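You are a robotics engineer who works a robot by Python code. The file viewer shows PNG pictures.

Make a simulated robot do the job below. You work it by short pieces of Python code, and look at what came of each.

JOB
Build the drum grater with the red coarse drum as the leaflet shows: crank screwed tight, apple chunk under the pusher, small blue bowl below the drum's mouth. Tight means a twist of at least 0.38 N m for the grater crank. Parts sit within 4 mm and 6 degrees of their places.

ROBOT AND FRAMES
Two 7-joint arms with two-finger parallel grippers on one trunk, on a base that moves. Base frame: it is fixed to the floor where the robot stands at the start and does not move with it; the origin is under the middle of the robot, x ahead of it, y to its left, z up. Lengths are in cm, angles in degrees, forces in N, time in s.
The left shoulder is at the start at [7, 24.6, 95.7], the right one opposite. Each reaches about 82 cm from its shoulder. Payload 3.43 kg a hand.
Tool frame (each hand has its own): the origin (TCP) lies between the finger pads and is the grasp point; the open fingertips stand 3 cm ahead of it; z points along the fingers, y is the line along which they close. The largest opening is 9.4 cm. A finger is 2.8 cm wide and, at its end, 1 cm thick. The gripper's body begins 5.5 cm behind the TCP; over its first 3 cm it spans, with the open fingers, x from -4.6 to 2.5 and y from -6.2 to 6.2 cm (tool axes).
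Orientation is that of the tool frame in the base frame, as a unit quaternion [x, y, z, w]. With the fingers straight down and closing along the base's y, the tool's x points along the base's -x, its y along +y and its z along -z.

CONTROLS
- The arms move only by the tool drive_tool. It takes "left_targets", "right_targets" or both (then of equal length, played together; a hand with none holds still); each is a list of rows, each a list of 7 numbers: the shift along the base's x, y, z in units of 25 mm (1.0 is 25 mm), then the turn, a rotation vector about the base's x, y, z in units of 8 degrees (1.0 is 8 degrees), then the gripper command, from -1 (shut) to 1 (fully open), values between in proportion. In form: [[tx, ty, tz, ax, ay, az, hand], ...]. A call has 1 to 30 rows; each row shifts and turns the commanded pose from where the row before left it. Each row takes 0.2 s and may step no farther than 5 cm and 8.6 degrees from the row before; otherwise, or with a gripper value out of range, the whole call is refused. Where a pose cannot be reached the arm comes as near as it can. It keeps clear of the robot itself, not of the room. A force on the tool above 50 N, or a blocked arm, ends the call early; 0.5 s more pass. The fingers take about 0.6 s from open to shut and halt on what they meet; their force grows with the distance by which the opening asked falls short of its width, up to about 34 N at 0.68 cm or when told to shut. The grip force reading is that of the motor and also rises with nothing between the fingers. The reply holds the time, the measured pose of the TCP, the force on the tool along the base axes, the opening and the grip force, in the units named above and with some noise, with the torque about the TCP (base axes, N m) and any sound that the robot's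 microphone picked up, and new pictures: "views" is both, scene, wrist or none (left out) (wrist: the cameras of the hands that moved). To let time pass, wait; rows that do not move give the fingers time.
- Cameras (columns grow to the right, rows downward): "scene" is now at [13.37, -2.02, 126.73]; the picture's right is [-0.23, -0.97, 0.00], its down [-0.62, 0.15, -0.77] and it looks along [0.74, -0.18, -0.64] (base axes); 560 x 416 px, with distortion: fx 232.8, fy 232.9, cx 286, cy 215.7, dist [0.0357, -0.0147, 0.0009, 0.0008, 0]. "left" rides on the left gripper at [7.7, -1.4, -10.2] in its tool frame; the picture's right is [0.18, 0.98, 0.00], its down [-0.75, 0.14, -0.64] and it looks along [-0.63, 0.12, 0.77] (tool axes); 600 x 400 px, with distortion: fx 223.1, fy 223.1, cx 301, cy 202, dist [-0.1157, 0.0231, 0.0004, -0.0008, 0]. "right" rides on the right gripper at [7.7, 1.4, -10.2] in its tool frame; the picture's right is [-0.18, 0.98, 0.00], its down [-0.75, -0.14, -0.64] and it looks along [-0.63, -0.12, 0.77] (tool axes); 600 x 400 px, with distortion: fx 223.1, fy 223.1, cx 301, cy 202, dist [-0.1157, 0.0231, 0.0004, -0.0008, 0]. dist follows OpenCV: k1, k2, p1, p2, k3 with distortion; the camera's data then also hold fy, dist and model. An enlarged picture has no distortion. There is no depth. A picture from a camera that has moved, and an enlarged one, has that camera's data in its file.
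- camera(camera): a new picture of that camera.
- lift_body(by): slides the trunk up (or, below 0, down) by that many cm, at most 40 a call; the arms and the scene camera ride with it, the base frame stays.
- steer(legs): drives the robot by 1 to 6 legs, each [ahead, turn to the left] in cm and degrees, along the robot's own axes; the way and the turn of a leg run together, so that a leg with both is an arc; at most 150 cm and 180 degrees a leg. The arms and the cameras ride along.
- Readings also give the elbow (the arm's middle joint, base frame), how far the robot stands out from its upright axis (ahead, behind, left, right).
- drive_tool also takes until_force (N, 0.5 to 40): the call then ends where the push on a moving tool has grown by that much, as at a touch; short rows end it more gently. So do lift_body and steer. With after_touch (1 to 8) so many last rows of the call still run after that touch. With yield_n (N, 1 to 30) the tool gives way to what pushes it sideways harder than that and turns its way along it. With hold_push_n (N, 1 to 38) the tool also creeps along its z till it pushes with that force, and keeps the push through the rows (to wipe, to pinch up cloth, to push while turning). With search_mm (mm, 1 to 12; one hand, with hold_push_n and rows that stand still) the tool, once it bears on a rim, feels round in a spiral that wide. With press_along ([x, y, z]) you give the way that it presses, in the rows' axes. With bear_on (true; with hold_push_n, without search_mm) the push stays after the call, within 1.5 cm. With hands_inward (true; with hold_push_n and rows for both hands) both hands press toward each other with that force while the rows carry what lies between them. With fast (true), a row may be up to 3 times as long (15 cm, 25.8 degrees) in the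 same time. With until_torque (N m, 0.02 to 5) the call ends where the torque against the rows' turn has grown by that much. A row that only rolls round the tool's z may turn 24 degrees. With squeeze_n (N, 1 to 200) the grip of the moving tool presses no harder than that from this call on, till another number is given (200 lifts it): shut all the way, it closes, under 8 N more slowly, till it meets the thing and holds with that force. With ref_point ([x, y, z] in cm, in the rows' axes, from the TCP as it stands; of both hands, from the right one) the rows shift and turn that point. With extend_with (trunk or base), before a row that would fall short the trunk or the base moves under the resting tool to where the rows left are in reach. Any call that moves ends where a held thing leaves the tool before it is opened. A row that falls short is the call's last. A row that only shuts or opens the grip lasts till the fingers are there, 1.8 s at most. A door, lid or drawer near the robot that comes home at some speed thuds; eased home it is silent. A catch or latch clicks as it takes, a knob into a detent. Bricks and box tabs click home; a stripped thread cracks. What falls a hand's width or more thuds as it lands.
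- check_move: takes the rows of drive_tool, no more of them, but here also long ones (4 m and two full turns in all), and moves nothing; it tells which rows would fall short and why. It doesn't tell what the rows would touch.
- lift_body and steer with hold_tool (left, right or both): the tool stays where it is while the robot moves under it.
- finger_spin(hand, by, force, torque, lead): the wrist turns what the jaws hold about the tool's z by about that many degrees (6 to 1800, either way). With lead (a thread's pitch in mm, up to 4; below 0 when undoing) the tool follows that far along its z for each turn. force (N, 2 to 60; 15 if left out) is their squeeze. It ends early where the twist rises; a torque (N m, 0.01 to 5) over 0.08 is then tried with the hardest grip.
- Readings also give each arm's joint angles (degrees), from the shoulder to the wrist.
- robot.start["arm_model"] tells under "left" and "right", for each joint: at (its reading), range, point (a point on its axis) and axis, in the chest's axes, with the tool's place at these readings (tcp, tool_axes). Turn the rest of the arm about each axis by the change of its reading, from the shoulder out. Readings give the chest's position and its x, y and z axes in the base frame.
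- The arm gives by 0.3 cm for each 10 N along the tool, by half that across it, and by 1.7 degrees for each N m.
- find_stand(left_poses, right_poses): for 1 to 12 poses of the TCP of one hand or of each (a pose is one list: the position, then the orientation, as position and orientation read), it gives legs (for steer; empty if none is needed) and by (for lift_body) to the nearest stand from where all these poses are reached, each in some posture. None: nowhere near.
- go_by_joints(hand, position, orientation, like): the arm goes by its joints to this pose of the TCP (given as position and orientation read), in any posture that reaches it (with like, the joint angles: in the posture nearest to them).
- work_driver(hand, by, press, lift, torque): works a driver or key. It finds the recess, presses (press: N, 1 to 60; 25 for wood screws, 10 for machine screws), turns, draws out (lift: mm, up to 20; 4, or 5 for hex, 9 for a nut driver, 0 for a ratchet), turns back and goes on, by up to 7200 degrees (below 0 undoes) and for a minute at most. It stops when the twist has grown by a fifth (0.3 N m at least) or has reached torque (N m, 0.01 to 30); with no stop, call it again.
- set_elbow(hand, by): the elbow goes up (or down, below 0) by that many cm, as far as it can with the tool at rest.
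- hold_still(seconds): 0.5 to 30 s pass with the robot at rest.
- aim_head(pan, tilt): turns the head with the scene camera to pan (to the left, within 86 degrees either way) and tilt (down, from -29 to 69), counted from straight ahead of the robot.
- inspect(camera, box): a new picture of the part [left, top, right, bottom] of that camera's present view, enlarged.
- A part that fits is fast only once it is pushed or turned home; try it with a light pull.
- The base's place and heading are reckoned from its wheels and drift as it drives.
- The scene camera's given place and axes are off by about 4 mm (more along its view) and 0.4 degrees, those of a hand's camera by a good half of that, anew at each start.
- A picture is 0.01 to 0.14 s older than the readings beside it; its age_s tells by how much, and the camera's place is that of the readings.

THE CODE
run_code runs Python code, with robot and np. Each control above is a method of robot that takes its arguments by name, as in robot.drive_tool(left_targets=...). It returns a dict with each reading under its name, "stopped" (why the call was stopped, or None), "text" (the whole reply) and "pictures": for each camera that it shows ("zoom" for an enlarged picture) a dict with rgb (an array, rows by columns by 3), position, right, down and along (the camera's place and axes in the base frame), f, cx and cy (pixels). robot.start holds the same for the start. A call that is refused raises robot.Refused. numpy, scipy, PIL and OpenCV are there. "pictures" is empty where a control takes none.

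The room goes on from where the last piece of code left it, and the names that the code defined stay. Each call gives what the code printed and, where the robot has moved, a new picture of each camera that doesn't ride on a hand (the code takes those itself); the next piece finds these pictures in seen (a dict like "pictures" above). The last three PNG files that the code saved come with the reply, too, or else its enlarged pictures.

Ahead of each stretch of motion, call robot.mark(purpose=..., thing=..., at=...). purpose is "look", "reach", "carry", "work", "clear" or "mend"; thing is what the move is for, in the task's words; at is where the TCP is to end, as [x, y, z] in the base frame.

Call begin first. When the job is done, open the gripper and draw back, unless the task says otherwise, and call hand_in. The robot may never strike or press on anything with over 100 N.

Request:
begin()

```text
The code runs in /workdir/runs/start0.
time: 0.0
left_position: [49.08, 15.32, 111.71]
left_orientation: [0.0, 1.0, 0.001, 0.0]
left_contact_force: [-0.3, 0.3, -0.2]
left_wrist_torque: [-0.01, 0.01, 0.03]
left_opening: 9.41
left_grasp_force: 0.1
left_joint angles: [163.6, 1.8, 19.2, 66.3, 35.3, -122.3, 59.2]
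left_elbow: [17.72, 24.58, 122.63]
right_position: [36.29, -21.84, 118.67]
right_orientation: [0.0, 1.0, 0.0, -0.001]
right_contact_force: [-0.1, 0.4, -0.7]
right_wrist_torque: [-0.03, 0.02, 0.05]
right_opening: 9.39
right_grasp_force: 0.0
right_joint angles: [169.6, 34.6, 53.5, 81.6, 38.3, -160.1, 110.6]
right_elbow: [13.6, -38.88, 120.1]
trunk travel left (down, up): [-53.7, 30.3]
robot x, y, heading: [0.0, -0.09, 0.5]
stands out: [55.1, 27.2, 30.9, 47.1]
chest position: [0.06, -0.08, 95.59]
chest axes: [[1.0, 0.0, -0.0001], [0.0, 1.0, 0.0001], [0.0001, -0.0001, 1.0]]
head pan, tilt: [-13.5, 40.0]
at 0 s; pictures: scene
```

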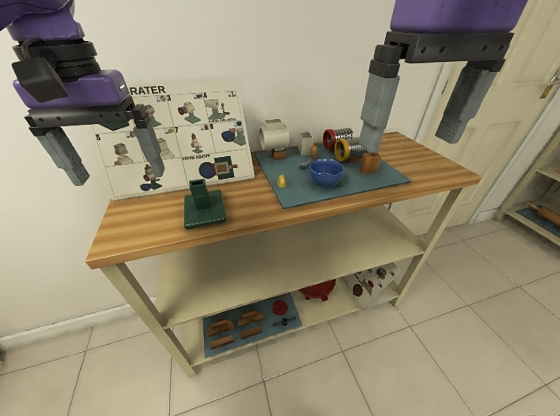

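```python
print(robot.start.keys())
print(robot.start['text'])
from PIL import Image
def save(p,name,scale=1):
    im=Image.fromarray(p['rgb'])
    if scale!=1: im=im.resize((int(im.width*scale),int(im.height*scale)),Image.LANCZOS)
    im.save(name)
r=robot.inspect(camera='scene',box=[85,70,265,205]); z1=r['pictures']['zoom']; save(z1,'a.png'); print(r['text']); print({k:v for k,v in z1.items() if k!='rgb'}, z1['rgb'].shape)
r=robot.inspect(camera='scene',box=[245,100,415,215]); z2=r['pictures']['zoom']; save(z2,'b.png')
r=robot.inspect(camera='scene',box=[165,165,255,235]); z3=r['pictures']['zoom']; save(z3,'c.png')
print(robot.start['arm_model'])
```

```text
dict_keys(['stopped', 'text', 'time', 'left_position', 'left_orientation', 'left_contact_force', 'left_wrist_torque', 'left_opening', 'left_grasp_force', 'left_joint angles', 'left_elbow', 'right_position', 'right_orientation', 'right_contact_force', 'right_wrist_torque', 'right_opening', 'right_grasp_force', 'right_joint angles', 'right_elbow', 'trunk travel left (down, up)', 'robot x, y, heading', 'stands out', 'chest position', 'chest axes', 'head pan, tilt', 'pictures', 'arm_model'])
time: 0.0
left_position: [49.08, 15.32, 111.71]
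left_orientation: [0.0, 1.0, 0.001, 0.0]
left_contact_force: [-0.3, 0.3, -0.2]
left_wrist_torque: [-0.01, 0.01, 0.03]
left_opening: 9.41
left_grasp_force: 0.1
left_joint angles: [163.6, 1.8, 19.2, 66.3, 35.3, -122.3, 59.2]
left_elbow: [17.72, 24.58, 122.63]
right_position: [36.29, -21.84, 118.67]
right_orientation: [0.0, 1.0, 0.0, -0.001]
right_contact_force: [-0.1, 0.4, -0.7]
right_wrist_torque: [-0.03, 0.02, 0.05]
right_opening: 9.39
right_grasp_force: 0.0
right_joint angles: [169.6, 34.6, 53.5, 81.6, 38.3, -160.1, 110.6]
right_elbow: [13.6, -38.88, 120.1]
trunk travel left (down, up): [-53.7, 30.3]
robot x, y, heading: [0.0, -0.09, 0.5]
stands out: [55.1, 27.2, 30.9, 47.1]
chest position: [0.06, -0.08, 95.59]
chest axes: [[1.0, 0.0, -0.0001], [0.0, 1.0, 0.0001], [0.0001, -0.0001, 1.0]]
head pan, tilt: [-13.5, 40.0]
3.10 times; it has an f, cx and cy of its own
{'position': array([ 13.37,  -2.02, 126.73]), 'right': array([-0.2339, -0.9723,  0.    ]), 'down': array([-0.625 ,  0.1503, -0.766 ]), 'along': array([ 0.7448, -0.1791, -0.6428]), 'f': 721.0, 'cx': 618.4, 'cy': 446.5, 'age_s': 0.097} (414, 560, 3)
{'left': {'at': [163.64, 1.78, 19.19, 66.29, 35.26, -122.35, 59.22], 'range': [[-66.0, 170.0], [-23.0, 147.0], [-147.0, 147.0], [2.0, 144.0], [-164.0, 164.0], [-164.0, 164.0], [-172.0, 172.0]], 'point': [[6.99, 17.71, 0.01], [6.99, 24.63, 0.01], [9.43, 24.9, 8.34], [17.83, 24.56, 27.02], [27.63, 21.95, 31.54], [49.14, 15.39, 34.98], [49.14, 15.39, 29.48]], 'axis': [[0.0, -1.0, 0.0001], [-0.9595, 0.0, 0.2816], [-0.2814, -0.031, -0.9591], [0.3071, 0.944, -0.1207], [-0.9455, 0.2883, -0.1512], [-0.744, -0.443, 0.5002], [-0.0001, 0.0002, 1.0]], 'slides': [False, False, False, False, False, False, False], 'tcp': [49.14, 15.39, 15.98], 'tool_axes': [[-1.0, 0.0, -0.0001], [0.0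, 1.0, -0.0002], [0.0001, -0.0002, -1.0]]}, 'right': {'at': [169.6, 34.62, 53.49, 81.63, 38.25, -160.14, 110.62], 'range': [[-66.0, 170.0], [-23.0, 147.0], [-147.0, 147.0], [2.0, 144.0], [-164.0, 164.0], [-164.0, 164.0], [-172.0, 172.0]], 'point': [[6.99, -17.7, 0.01], [6.99, -24.62, 0.01], [8.28, -29.56, 7.04], [13.27, -39.11, 24.46], [20.72, -34.94, 31.57], [36.23, -21.94, 41.94], [36.23, -21.93, 36.44]], 'axis': [[0.0, -1.0, 0.0001], [0.9836, 0.0, -0.1804], [0.1485, -0.568, 0.8095], [-0.7296, 0.4896, 0.4774], [0.6821, 0.5717, 0.456], [0.8106, 0.306, -0.4993], [0.0009, 0.0006, -1.0]], 'slides': [False, False, False, False, False, False, False], 'tcp': [36.25, -21.93, 22.94], 'tool_axes': [[-1.0, -0.0008, -0.0009], [-0.0008, 1.0, 0.0006], [0.0009, 0.0006, -1.0]]}}
at 0 s; pictures: a.png, b.png, c.png
```

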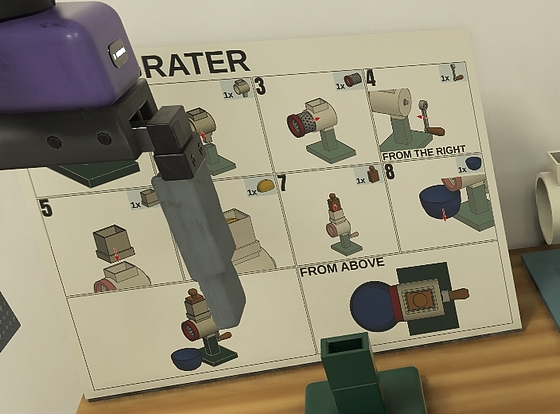

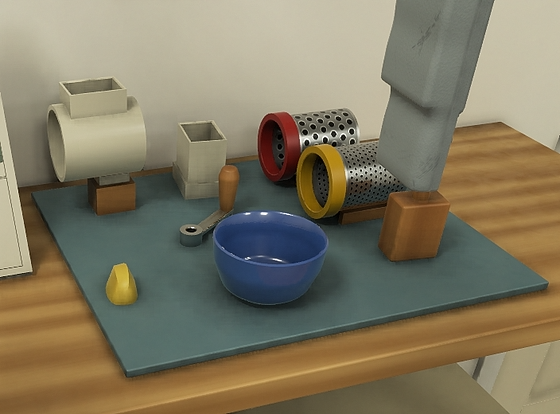

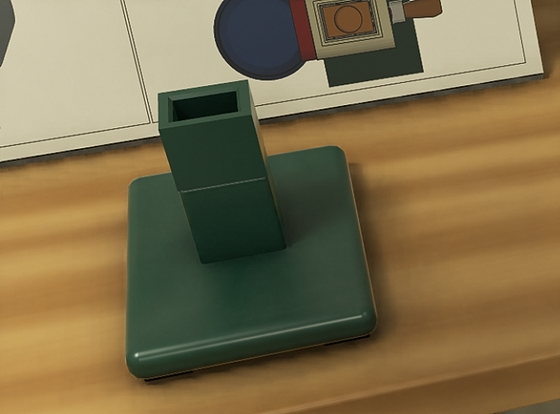

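```python
L0=robot.camera(camera='left')['pictures']['left']; save(L0,'a.png',2)
R0=robot.camera(camera='right')['pictures']['right']; save(R0,'b.png',2)
S0=robot.camera(camera='scene')['pictures']['scene']; save(S0,'c.png',2)
for p in (L0,R0,S0): print({k:v for k,v in p.items() if k!='rgb'})
```

```text
{'position': array([ 41.37,  14.01, 121.77]), 'right': array([-0.1849,  0.9827,  0.0013]), 'down': array([0.7534, 0.1409, 0.6423]), 'along': array([ 0.6311,  0.1197, -0.7665]), 'f': 223.1, 'cx': 301.0, 'cy': 202.0, 'fy': 223.1, 'dist': array([-0.1157,  0.0231,  0.0004, -0.0008,  0.    ]), 'model': 'radial', 'age_s': 0.085}
{'position': array([ 28.46, -20.57, 129.01]), 'right': array([0.1833, 0.9831, 0.0017]), 'down': array([ 0.7531, -0.1415,  0.6425]), 'along': array([ 0.6319, -0.1166, -0.7662]), 'f': 223.1, 'cx': 301.0, 'cy': 202.0, 'fy': 223.1, 'dist': array([-0.1157,  0.0231,  0.0004, -0.0008,  0.    ]), 'model': 'radial', 'age_s': 0.083}
{'position': array([ 13.37,  -2.02, 126.73]), 'right': array([-0.2339, -0.9723,  0.    ]), 'down': array([-0.625 ,  0.1503, -0.766 ]), 'along': array([ 0.7448, -0.1791, -0.6428]), 'f': 232.8, 'cx': 286.0, 'cy': 215.7, 'fy': 232.9, 'dist': array([ 0.0357, -0.0147,  0.0009,  0.0008,  0.    ]), 'model': 'radial', 'age_s': 0.097}
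at 0 s; pictures: a.png, b.png, c.png
```

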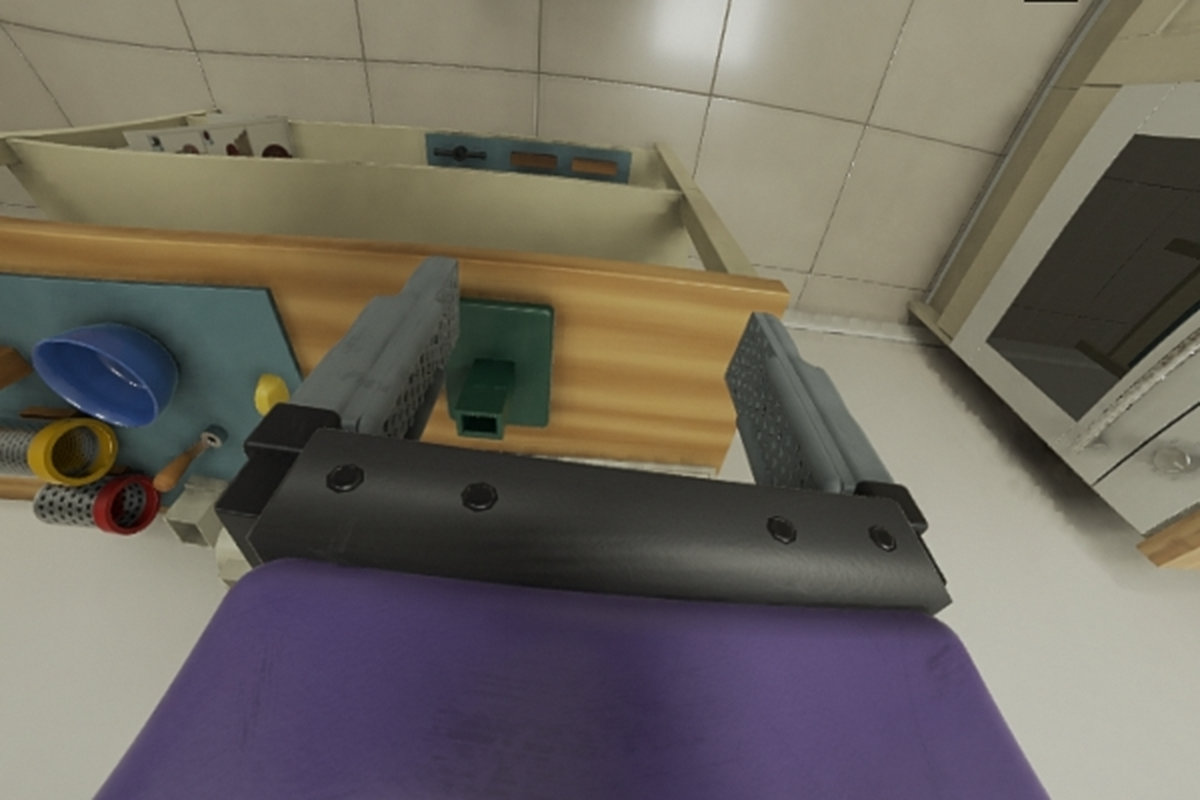

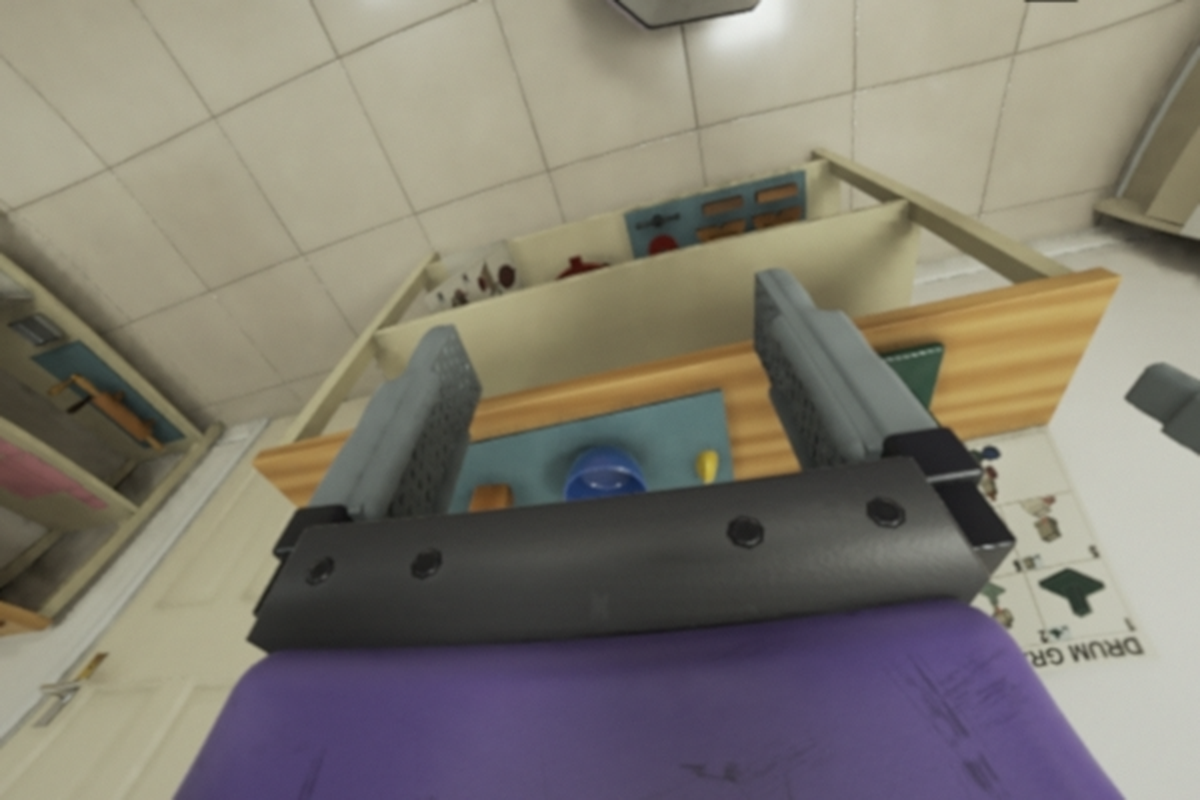

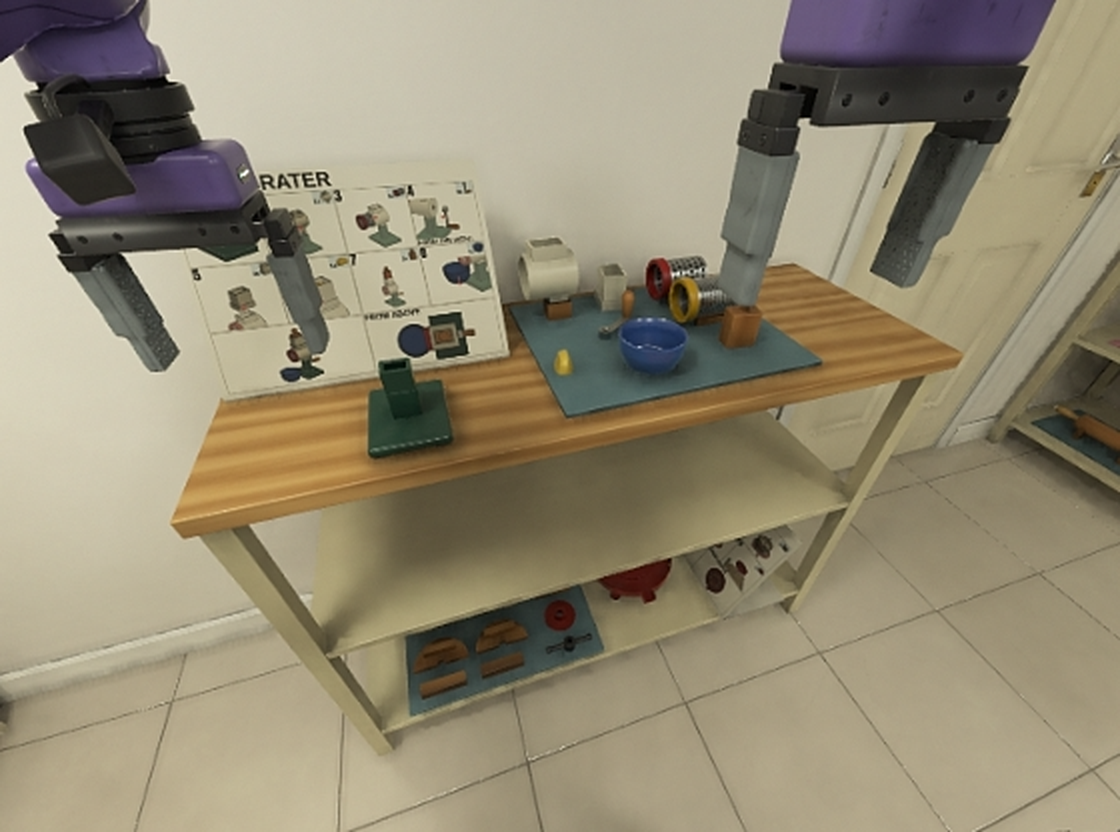

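```python
import cv2
def zoom(cam,box,name=None,scale=1):
    p=robot.inspect(camera=cam,box=list(box))['pictures']['zoom']
    if name: save(p,name,scale)
    return p
zoom('scene',[160,85,205,125],'a.png',1.6)
zoom('scene',[198,85,245,125],'b.png',1.6)
zoom('scene',[170,118,250,160],'c.png',2);
```

```text
at 0 s; pictures: a.png, b.png, c.png
```

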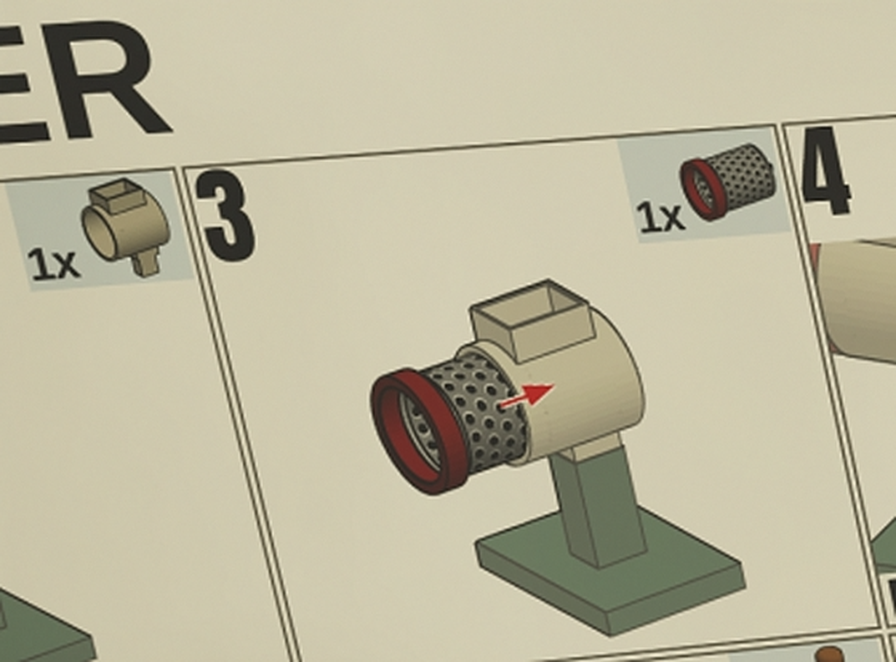

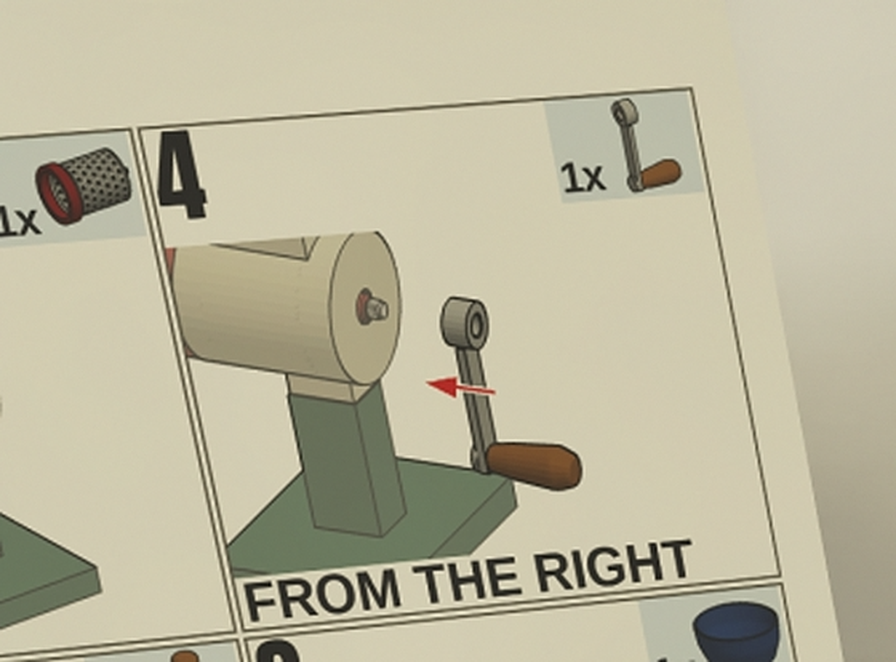

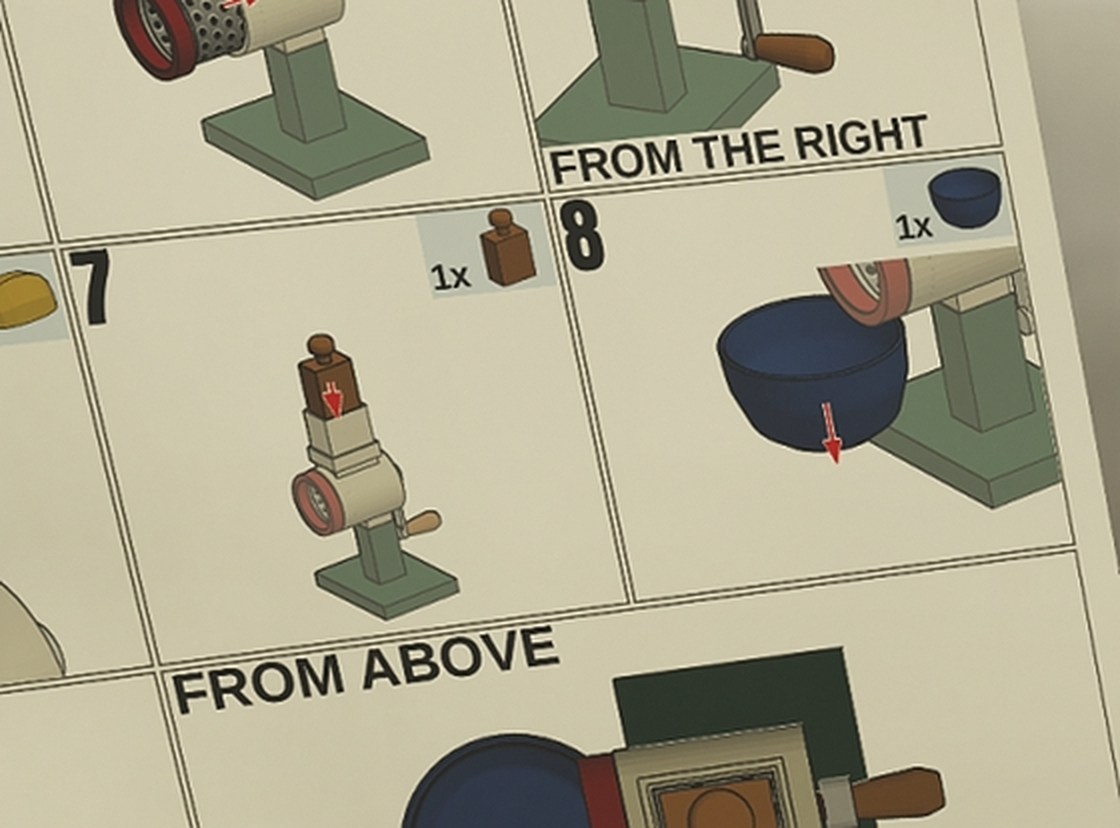

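```python
zoom('scene',[178,148,255,190],'a.png',2)
zoom('scene',[95,130,185,200],'b.png',2)
p=zoom('right',[470,200,590,345]); Image.fromarray(p['rgb'][::-1,::-1]).resize((p['rgb'].shape[1]*2,p['rgb'].shape[0]*2),Image.LANCZOS).save('c.png')
```

```text
at 0 s; pictures: a.png, b.png, c.png
```

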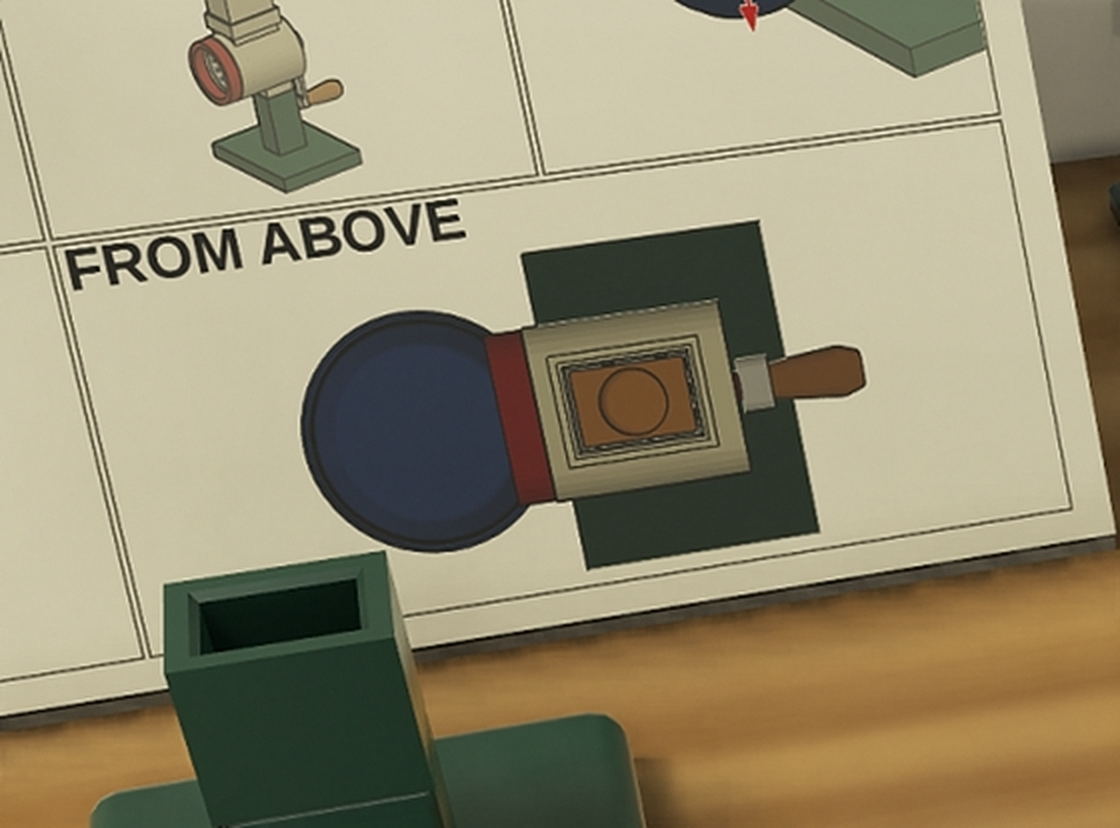

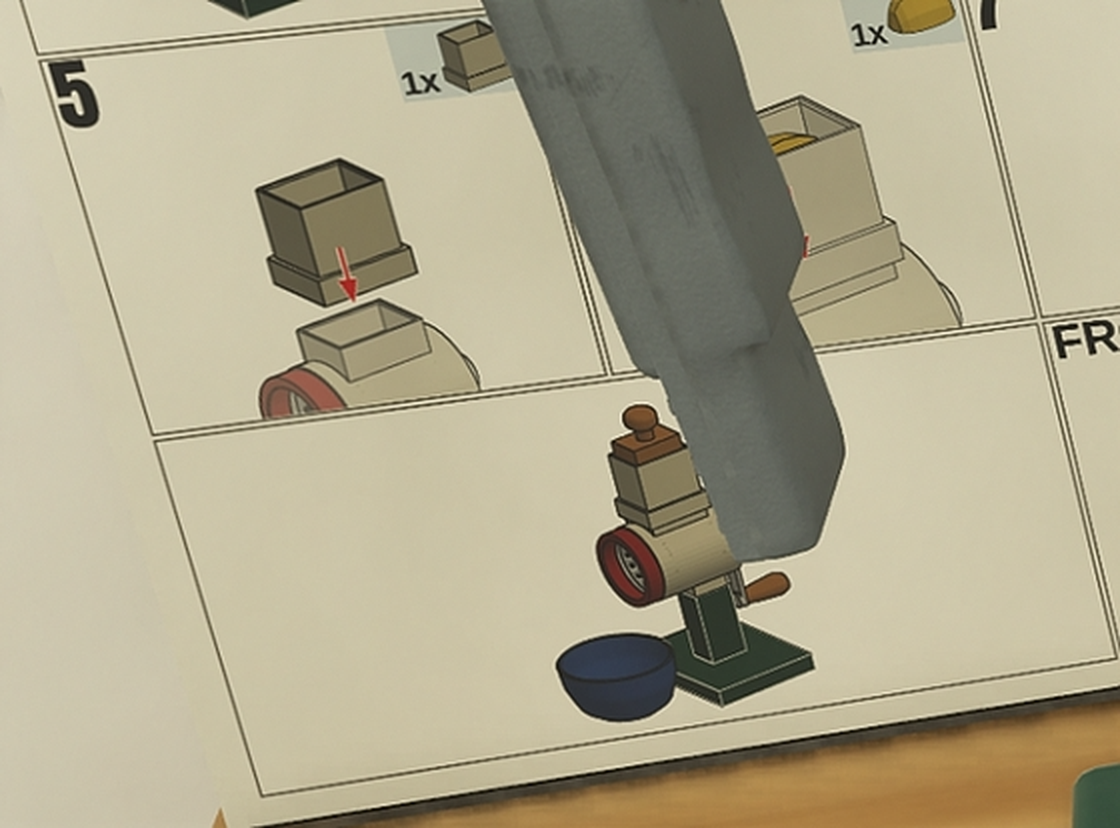

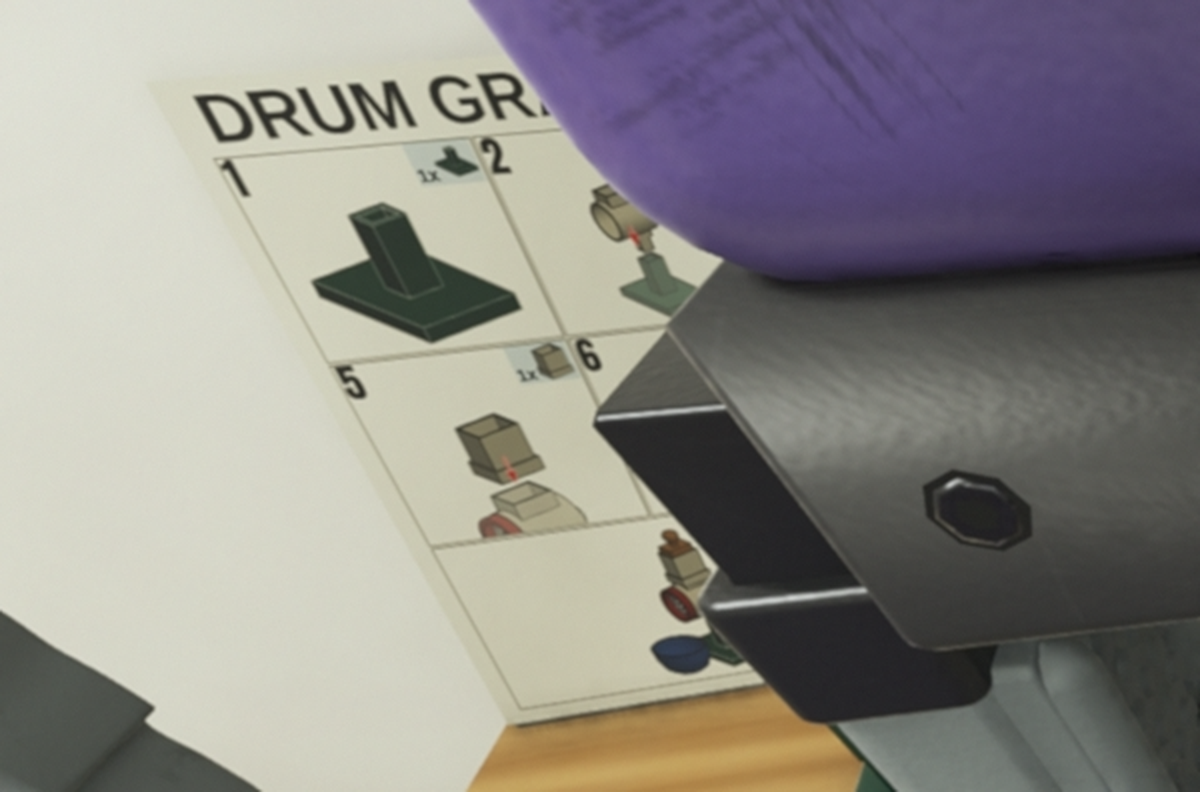

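```python
from scipy.spatial.transform import Rotation as Rot
def ray(p,u,v):
    f=p['f']; fy=p.get('fy',f)
    if 'dist' in p and p['dist'] is not None:
        K=np.array([[f,0,p['cx']],[0,fy,p['cy']],[0,0,1.]])
        x,y=cv2.undistortPointsIter(np.array([[[u,v]]],float),K,np.array(p['dist'],float),None,None,(cv2.TERM_CRITERIA_COUNT|cv2.TERM_CRITERIA_EPS,100,1e-9))[0,0]
    else: x,y=(u-p['cx'])/f,(v-p['cy'])/fy
    d=p['along']+x*p['right']+y*p['down']
    return np.array(p['position'],float),d/np.linalg.norm(d)
def proj(p,P):
    P=np.atleast_2d(np.array(P,float))-p['position']
    z=P@p['along']; x=P@p['right']/z; y=P@p['down']/z
    if 'dist' in p and p['dist'] is not None:
        k1,k2,p1,p2,k3=p['dist']; r2=x*x+y*y; k=1+k1*r2+k2*r2**2+k3*r2**3
        x,y=x*k+2*p1*x*y+p2*(r2+2*x*x), y*k+p1*(r2+2*y*y)+2*p2*x*y
    return np.stack([p['cx']+p['f']*x,p['cy']+p.get('fy',p['f'])*y],1)
def atz(p,u,v,z,ax=2):
    o,d=ray(p,u,v); return o+d*(z-o[ax])/d[ax]
def tri(*obs):
    A=np.zeros((3,3));b=np.zeros(3);rs=[]
    for p,u,v in obs:
        o,d=ray(p,u,v);M=np.eye(3)-np.outer(d,d);A+=M;b+=M@o;rs.append((o,M))
    X=np.linalg.solve(A,b)
    return X,[round(float(np.linalg.norm(M@(X-o))),2) for o,M in rs]
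def Z(cam,box,name=None,scale=2):
    # enlarged picture, upscaled, with camera data adjusted
    p=dict(robot.inspect(camera=cam,box=[int(b) for b in box])['pictures']['zoom'])
    p['rgb']=cv2.resize(p['rgb'],None,fx=scale,fy=scale,interpolation=cv2.INTER_CUBIC)
    p['f']*=scale; p['cx']=(p['cx']+.5)*scale-.5; p['cy']=(p['cy']+.5)*scale-.5
    if 'fy' in p: p['fy']*=scale
    if name: Image.fromarray(p['rgb']).save(name)
    return p
np.set_printoptions(precision=2,suppress=True,linewidth=160)
sb=Z('scene',[165,165,255,235],'a.png'); lb=Z('left',[205,140,305,230],'b.png'); lp=Z('left',[0,130,160,300],'c.png')
for p in (sb,lb,lp): print({k:v for k,v in p.items() if k!='rgb'},p['rgb'].shape)
```

```text
{'position': array([ 13.37,  -2.02, 126.73]), 'right': array([-0.23, -0.97,  0.  ]), 'down': array([-0.62,  0.15, -0.77]), 'along': array([ 0.74, -0.18, -0.64]), 'f': 2757.8, 'cx': 1455.5, 'cy': 599.5, 'age_s': 0.097} (828, 1120, 3)
{'position': array([ 41.37,  14.01, 121.77]), 'right': array([-0.18,  0.98,  0.  ]), 'down': array([0.75, 0.14, 0.64]), 'along': array([ 0.63,  0.12, -0.77]), 'f': 1908.6, 'cx': 1006.3, 'cy': 547.3, 'age_s': 0.085} (792, 1200, 3)
{'position': array([ 41.37,  14.01, 121.77]), 'right': array([-0.18,  0.98,  0.  ]), 'down': array([0.75, 0.14, 0.64]), 'along': array([ 0.63,  0.12, -0.77]), 'f': 892.2, 'cx': 1437.3, 'cy': 336.9, 'age_s': 0.085} (792, 1200, 3)
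at 0 s; pictures: a.png, b.png, c.png
```

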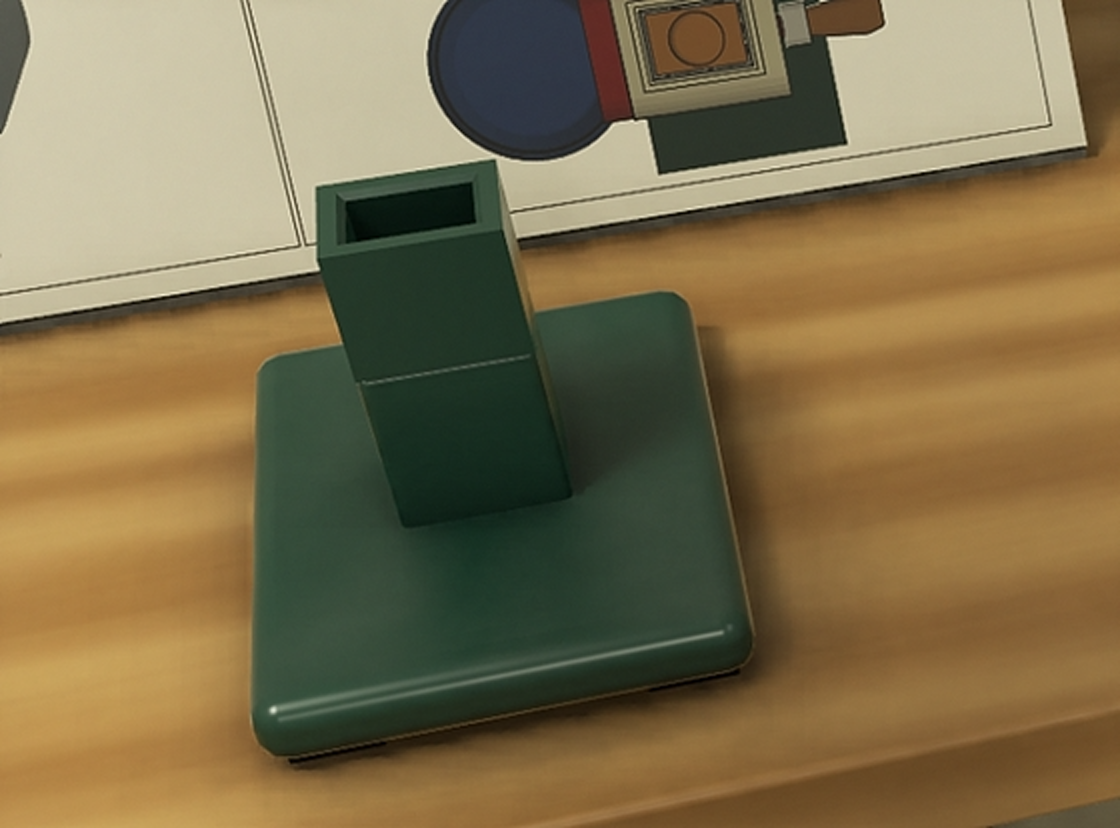

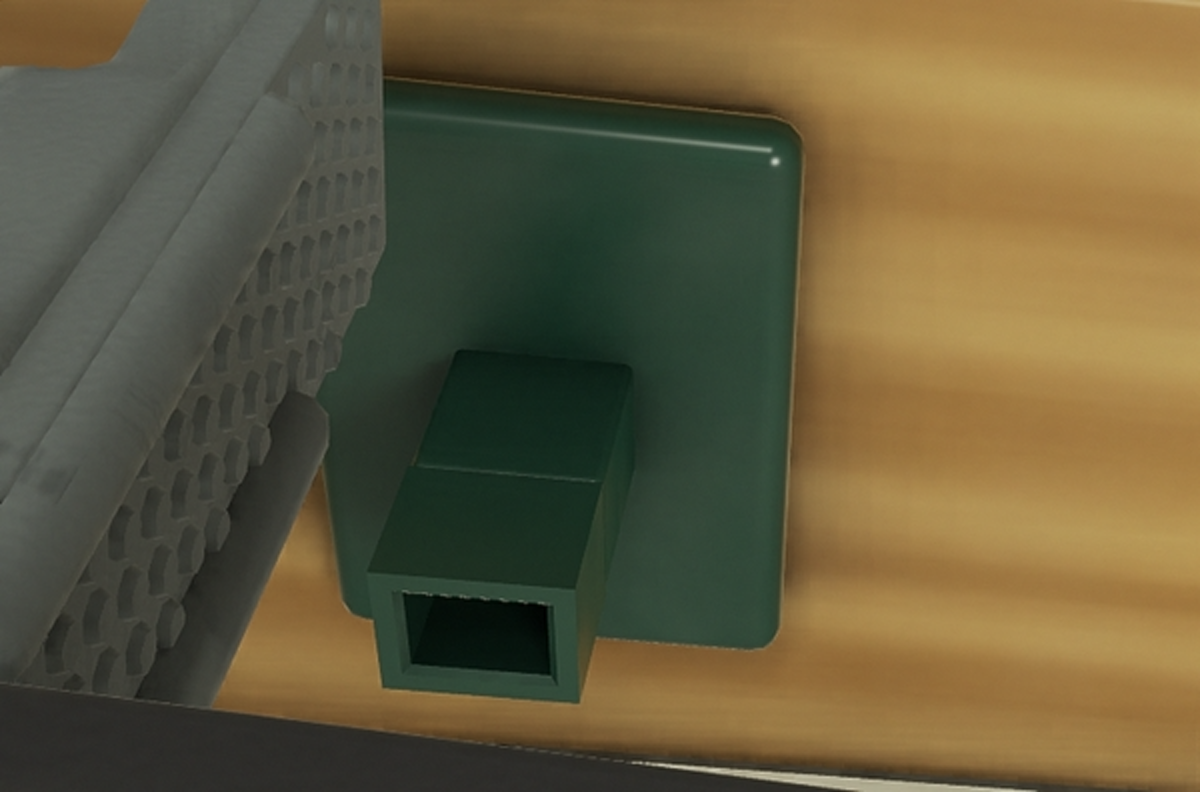

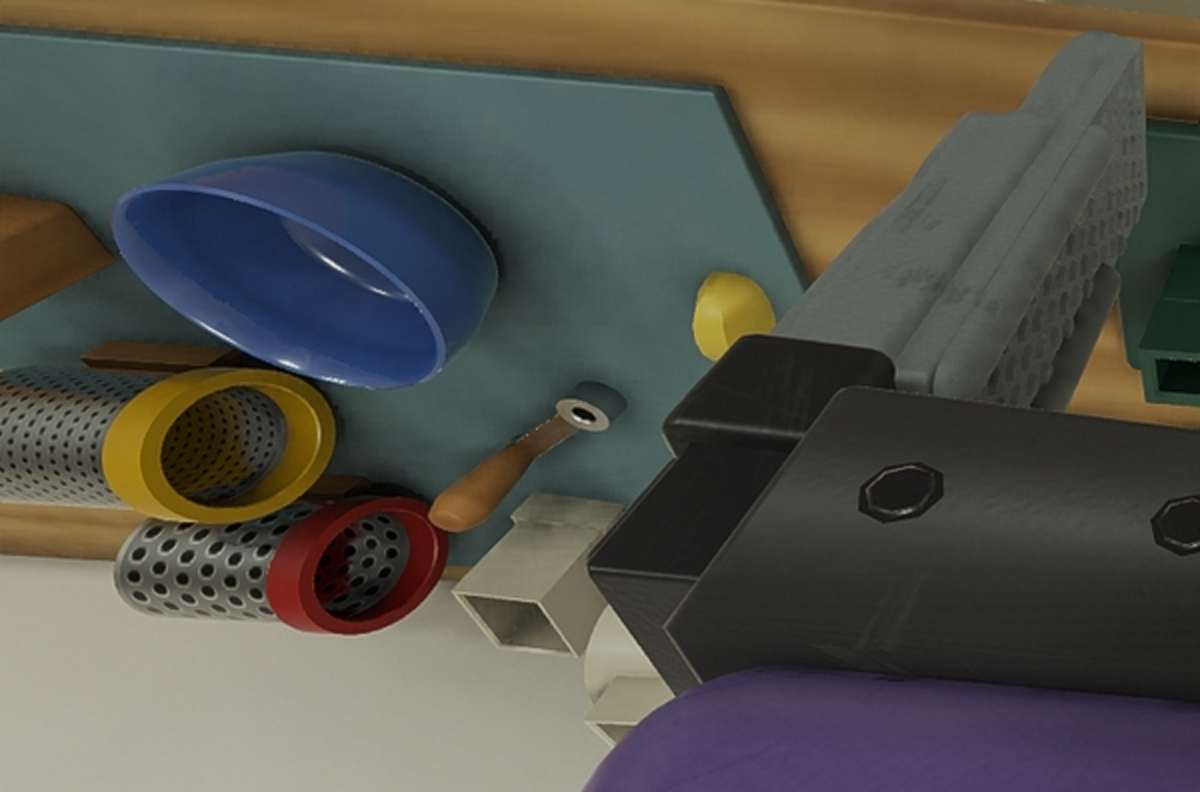

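```python
# column top corners: near-left, near-right, far-right, far-left (robot's view)
cs=[(318,261),(502,229),(496,160),(316,187)]
cl=[(575,589),(368,572),(383,687),(579,702)]
col=[]
for a,b in zip(cs,cl):
    X,e=tri((sb,*a),(lb,*b)); print(X,e); col.append(X)
col=np.array(col); print(col.mean(0))
print(tri((sb,405,527),(lb,632,367)),tri((sb,573,496),(lb,457,350)))
sh=Z('scene',[252,110,322,172],'a.png'); sd=Z('scene',[315,120,385,175],'b.png'); sa=Z('scene',[270,150,350,210],'c.png')
```

```text
[66.67 10.11 94.55] [0.39, 0.39]
[66.86  6.3  94.65] [0.37, 0.37]
[69.99  6.5  94.56] [0.36, 0.36]
[69.65 10.34 94.61] [0.39, 0.39]
[68.29  8.31 94.59]
(array([66.4 , 10.06, 87.54]), [0.46, 0.46]) (array([66.67,  6.33, 87.53]), [0.45, 0.45])
at 0 s; pictures: a.png, b.png, c.png
```

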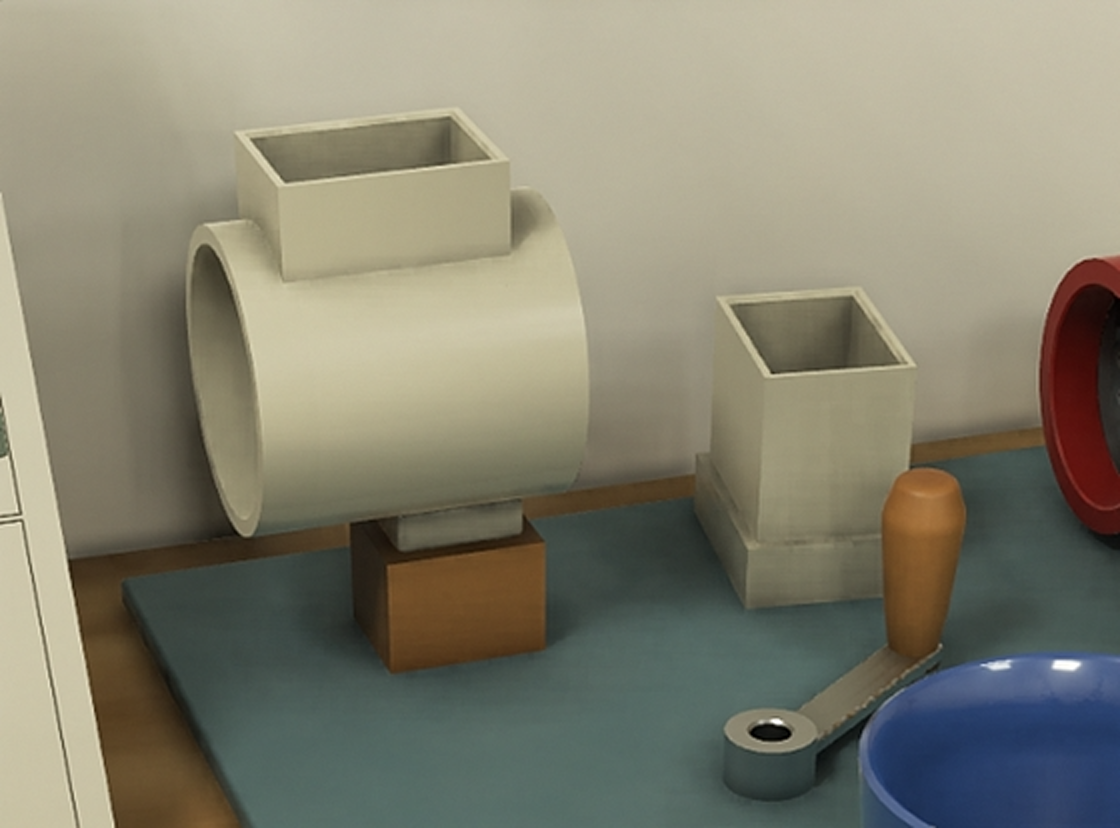

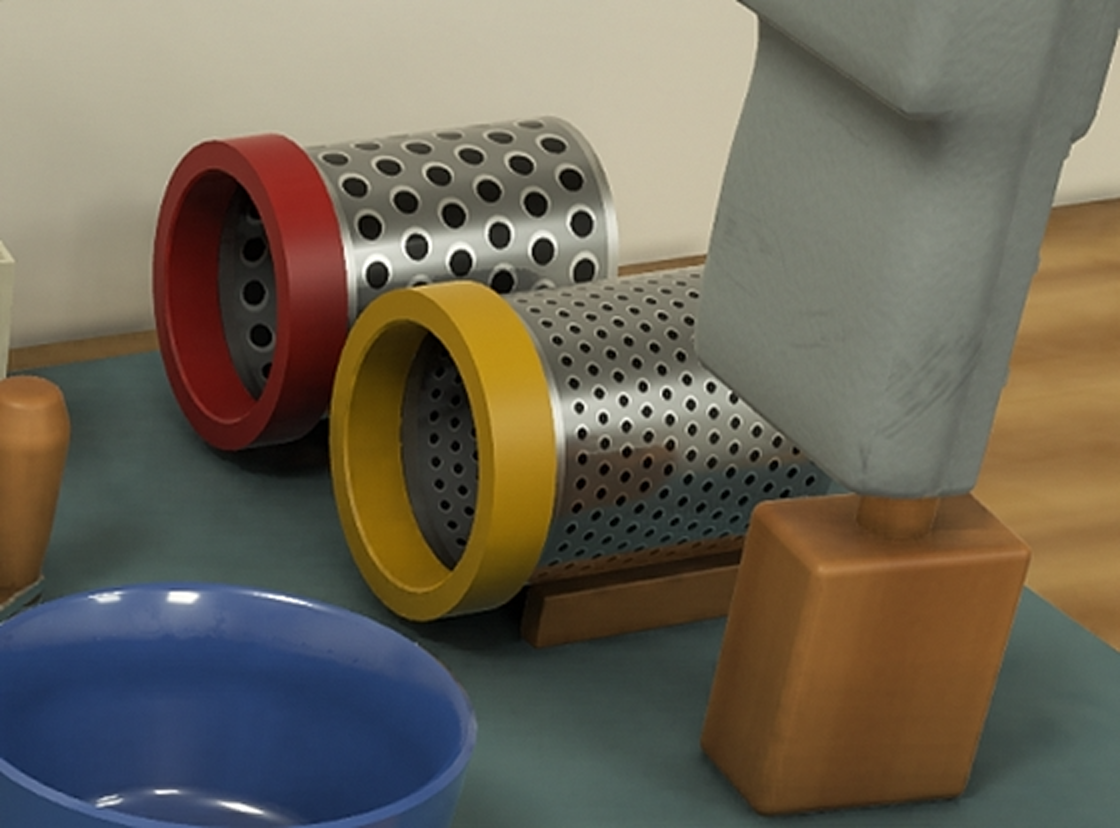

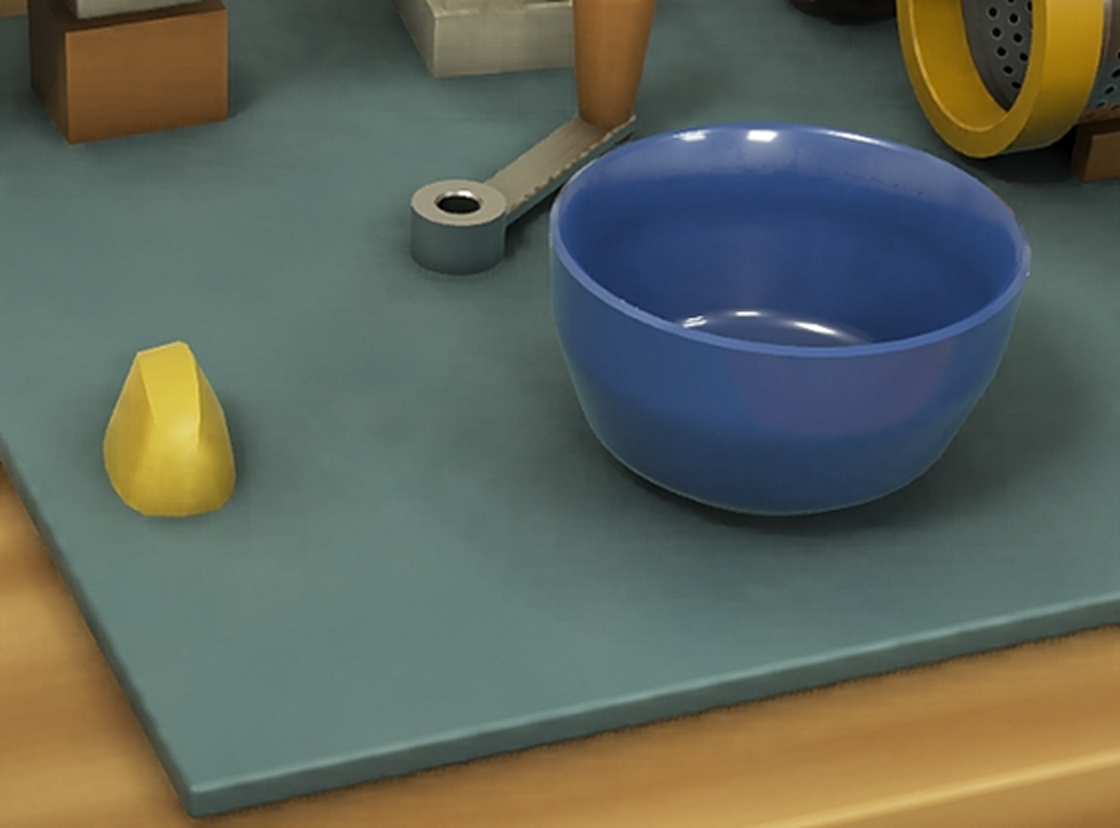

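```python
print('mat corner',tri((sa,197,795),(lp,715,92),(R0,720/2,391/2)))
print('chute NL',tri((sh,765,377),(lp,541,601)))
print('chute NR',tri((sh,916,366),(lp,453,591)))
print('chute FR',tri((sh,861,288),(lp,498,648)))
print('chute FL',tri((sh,717,297),(lp,578,657)))
print('hub top',tri((sh,770,730),(lp,583,414)))
print('knob top',tri((sh,927,478),(lp,447,518)))
print('housing NR',tri((sh,510,161),(lp,584,718)))
print('table NL',tri((S0,171/2,523/2),(L0,788/2,294/2),(R0,1119/2,278/2)))
print('table NR',tri((S0,963/2,356/2),(R0,254/2,459/2)))
zt=85.3
for n,u,v in [('tNL',171,523),('tNR',963,356),('tFR',797,264),('leafL',222,399),('leafR',509,358),('matFL',510,305),('matNR',822,361),('matNL',567,414)]:
    print(n,atz(S0,u/2,v/2,zt))
print('wall',atz(sh,80,560,zt),atz(sh,1040,428,zt))
print('red ring centre',tri((sd,220,296),(lp,373,566)))
print('yel ring centre',tri((sd,413,455),(lp,237,444)))
print('apple top',tri((sa,168,365),(lp,712,320),(R0,708/2,470/2)))
```

```text
mat corner (array([ 63.01, -12.81,  87.03]), [0.45, 0.52, 0.57])
chute NL (array([ 93.41, -27.33,  93.15]), [0.27, 0.27])
chute NR (array([ 93.14, -31.58,  93.19]), [0.25, 0.25])
chute FR (array([ 99.14, -31.94,  93.17]), [0.25, 0.25])
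chute FL (array([ 99.28, -27.64,  93.22]), [0.26, 0.26])
hub top (array([ 82.99, -24.56,  88.16]), [0.29, 0.29])
knob top (array([ 87.62, -30.05,  92.35]), [0.35, 0.35])
housing NR (array([ 91.69, -19.85, 100.06]), [0.26, 0.26])
table NL (array([54.89, 32.38, 87.38]), [0.67, 0.38, 0.49])
table NR (array([ 65.72, -82.52,  84.95]), [0.07, 0.07])
tNL [56.49 33.28 85.3 ]
tNR [ 65.24 -81.91  85.3 ]
tFR [109.09 -80.02  85.3 ]
leafL [80.9  35.33 85.3 ]
leafR [82.78 -7.68 85.3 ]
matFL [103.31 -10.64  85.3 ]
matNR [ 69.41 -58.38  85.3 ]
matNL [ 65.36 -13.78  85.3 ]
wall [104.1   -9.19  85.3 ] [106.71 -41.14  85.3 ]
red ring centre (array([ 94.61, -37.76,  91.24]), [0.18, 0.18])
yel ring centre (array([ 84.43, -38.58,  91.33]), [0.2, 0.2])
apple top (array([ 73.95, -14.88,  89.81]), [0.54, 0.89, 0.42])
at 0 s; pictures: none, as the robot has not moved
```

```python
rb=Z('right',[280,0,400,50],'a.png')
for z in (0,5,10,15,20,25,30):
    print(z,[atz(R0,u/2,v/2,z) for u,v in [(612,1),(655,28),(758,8)]])
dn=[0,1,0,0]
print(robot.find_stand(right_poses=[[94,-17,101]+dn,[95,-38,94]+dn,[68,8,108]+dn])['text'])
print(robot.find_stand(left_poses=[[94,-17,101]+dn,[95,-38,94]+dn,[68,15,104]+dn])['text'])
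# table legs on the floor
print(atz(S0,385/2,755/2,0),atz(S0,793/2,614/2,0))
sl=Z('scene',[80,230,480,400],'b.png')
```

```text
0 [array([ 18.04, -16.03,   0.  ]), array([24.94, -7.1 ,  0.  ]), array([24.61, 16.95,  0.  ])]
5 [array([ 18.44, -16.2 ,   5.  ]), array([25.08, -7.62,  5.  ]), array([24.76, 15.49,  5.  ])]
10 [array([ 18.84, -16.38,  10.  ]), array([25.21, -8.14, 10.  ]), array([24.91, 14.04, 10.  ])]
15 [array([ 19.25, -16.56,  15.  ]), array([25.35, -8.66, 15.  ]), array([25.06, 12.58, 15.  ])]
20 [array([ 19.65, -16.73,  20.  ]), array([25.49, -9.18, 20.  ]), array([25.21, 11.13, 20.  ])]
25 [array([ 20.06, -16.91,  25.  ]), array([25.62, -9.71, 25.  ]), array([25.36,  9.68, 25.  ])]
30 [array([ 20.46, -17.08,  30.  ]), array([ 25.76, -10.23,  30.  ]), array([25.51,  8.22, 30.  ])]
legs: [[0.0, -14.0], [30.92, 0.0], [0.0, 44.0]]
by: 10.0
legs: [[0.0, -51.3], [48.02, 0.0], [0.0, 21.3]]
by: 10.0
[58.03 31.46  0.  ] [ 66.47 -79.81   0.  ]
at 0 s; pictures: scene, a.png, b.png
```

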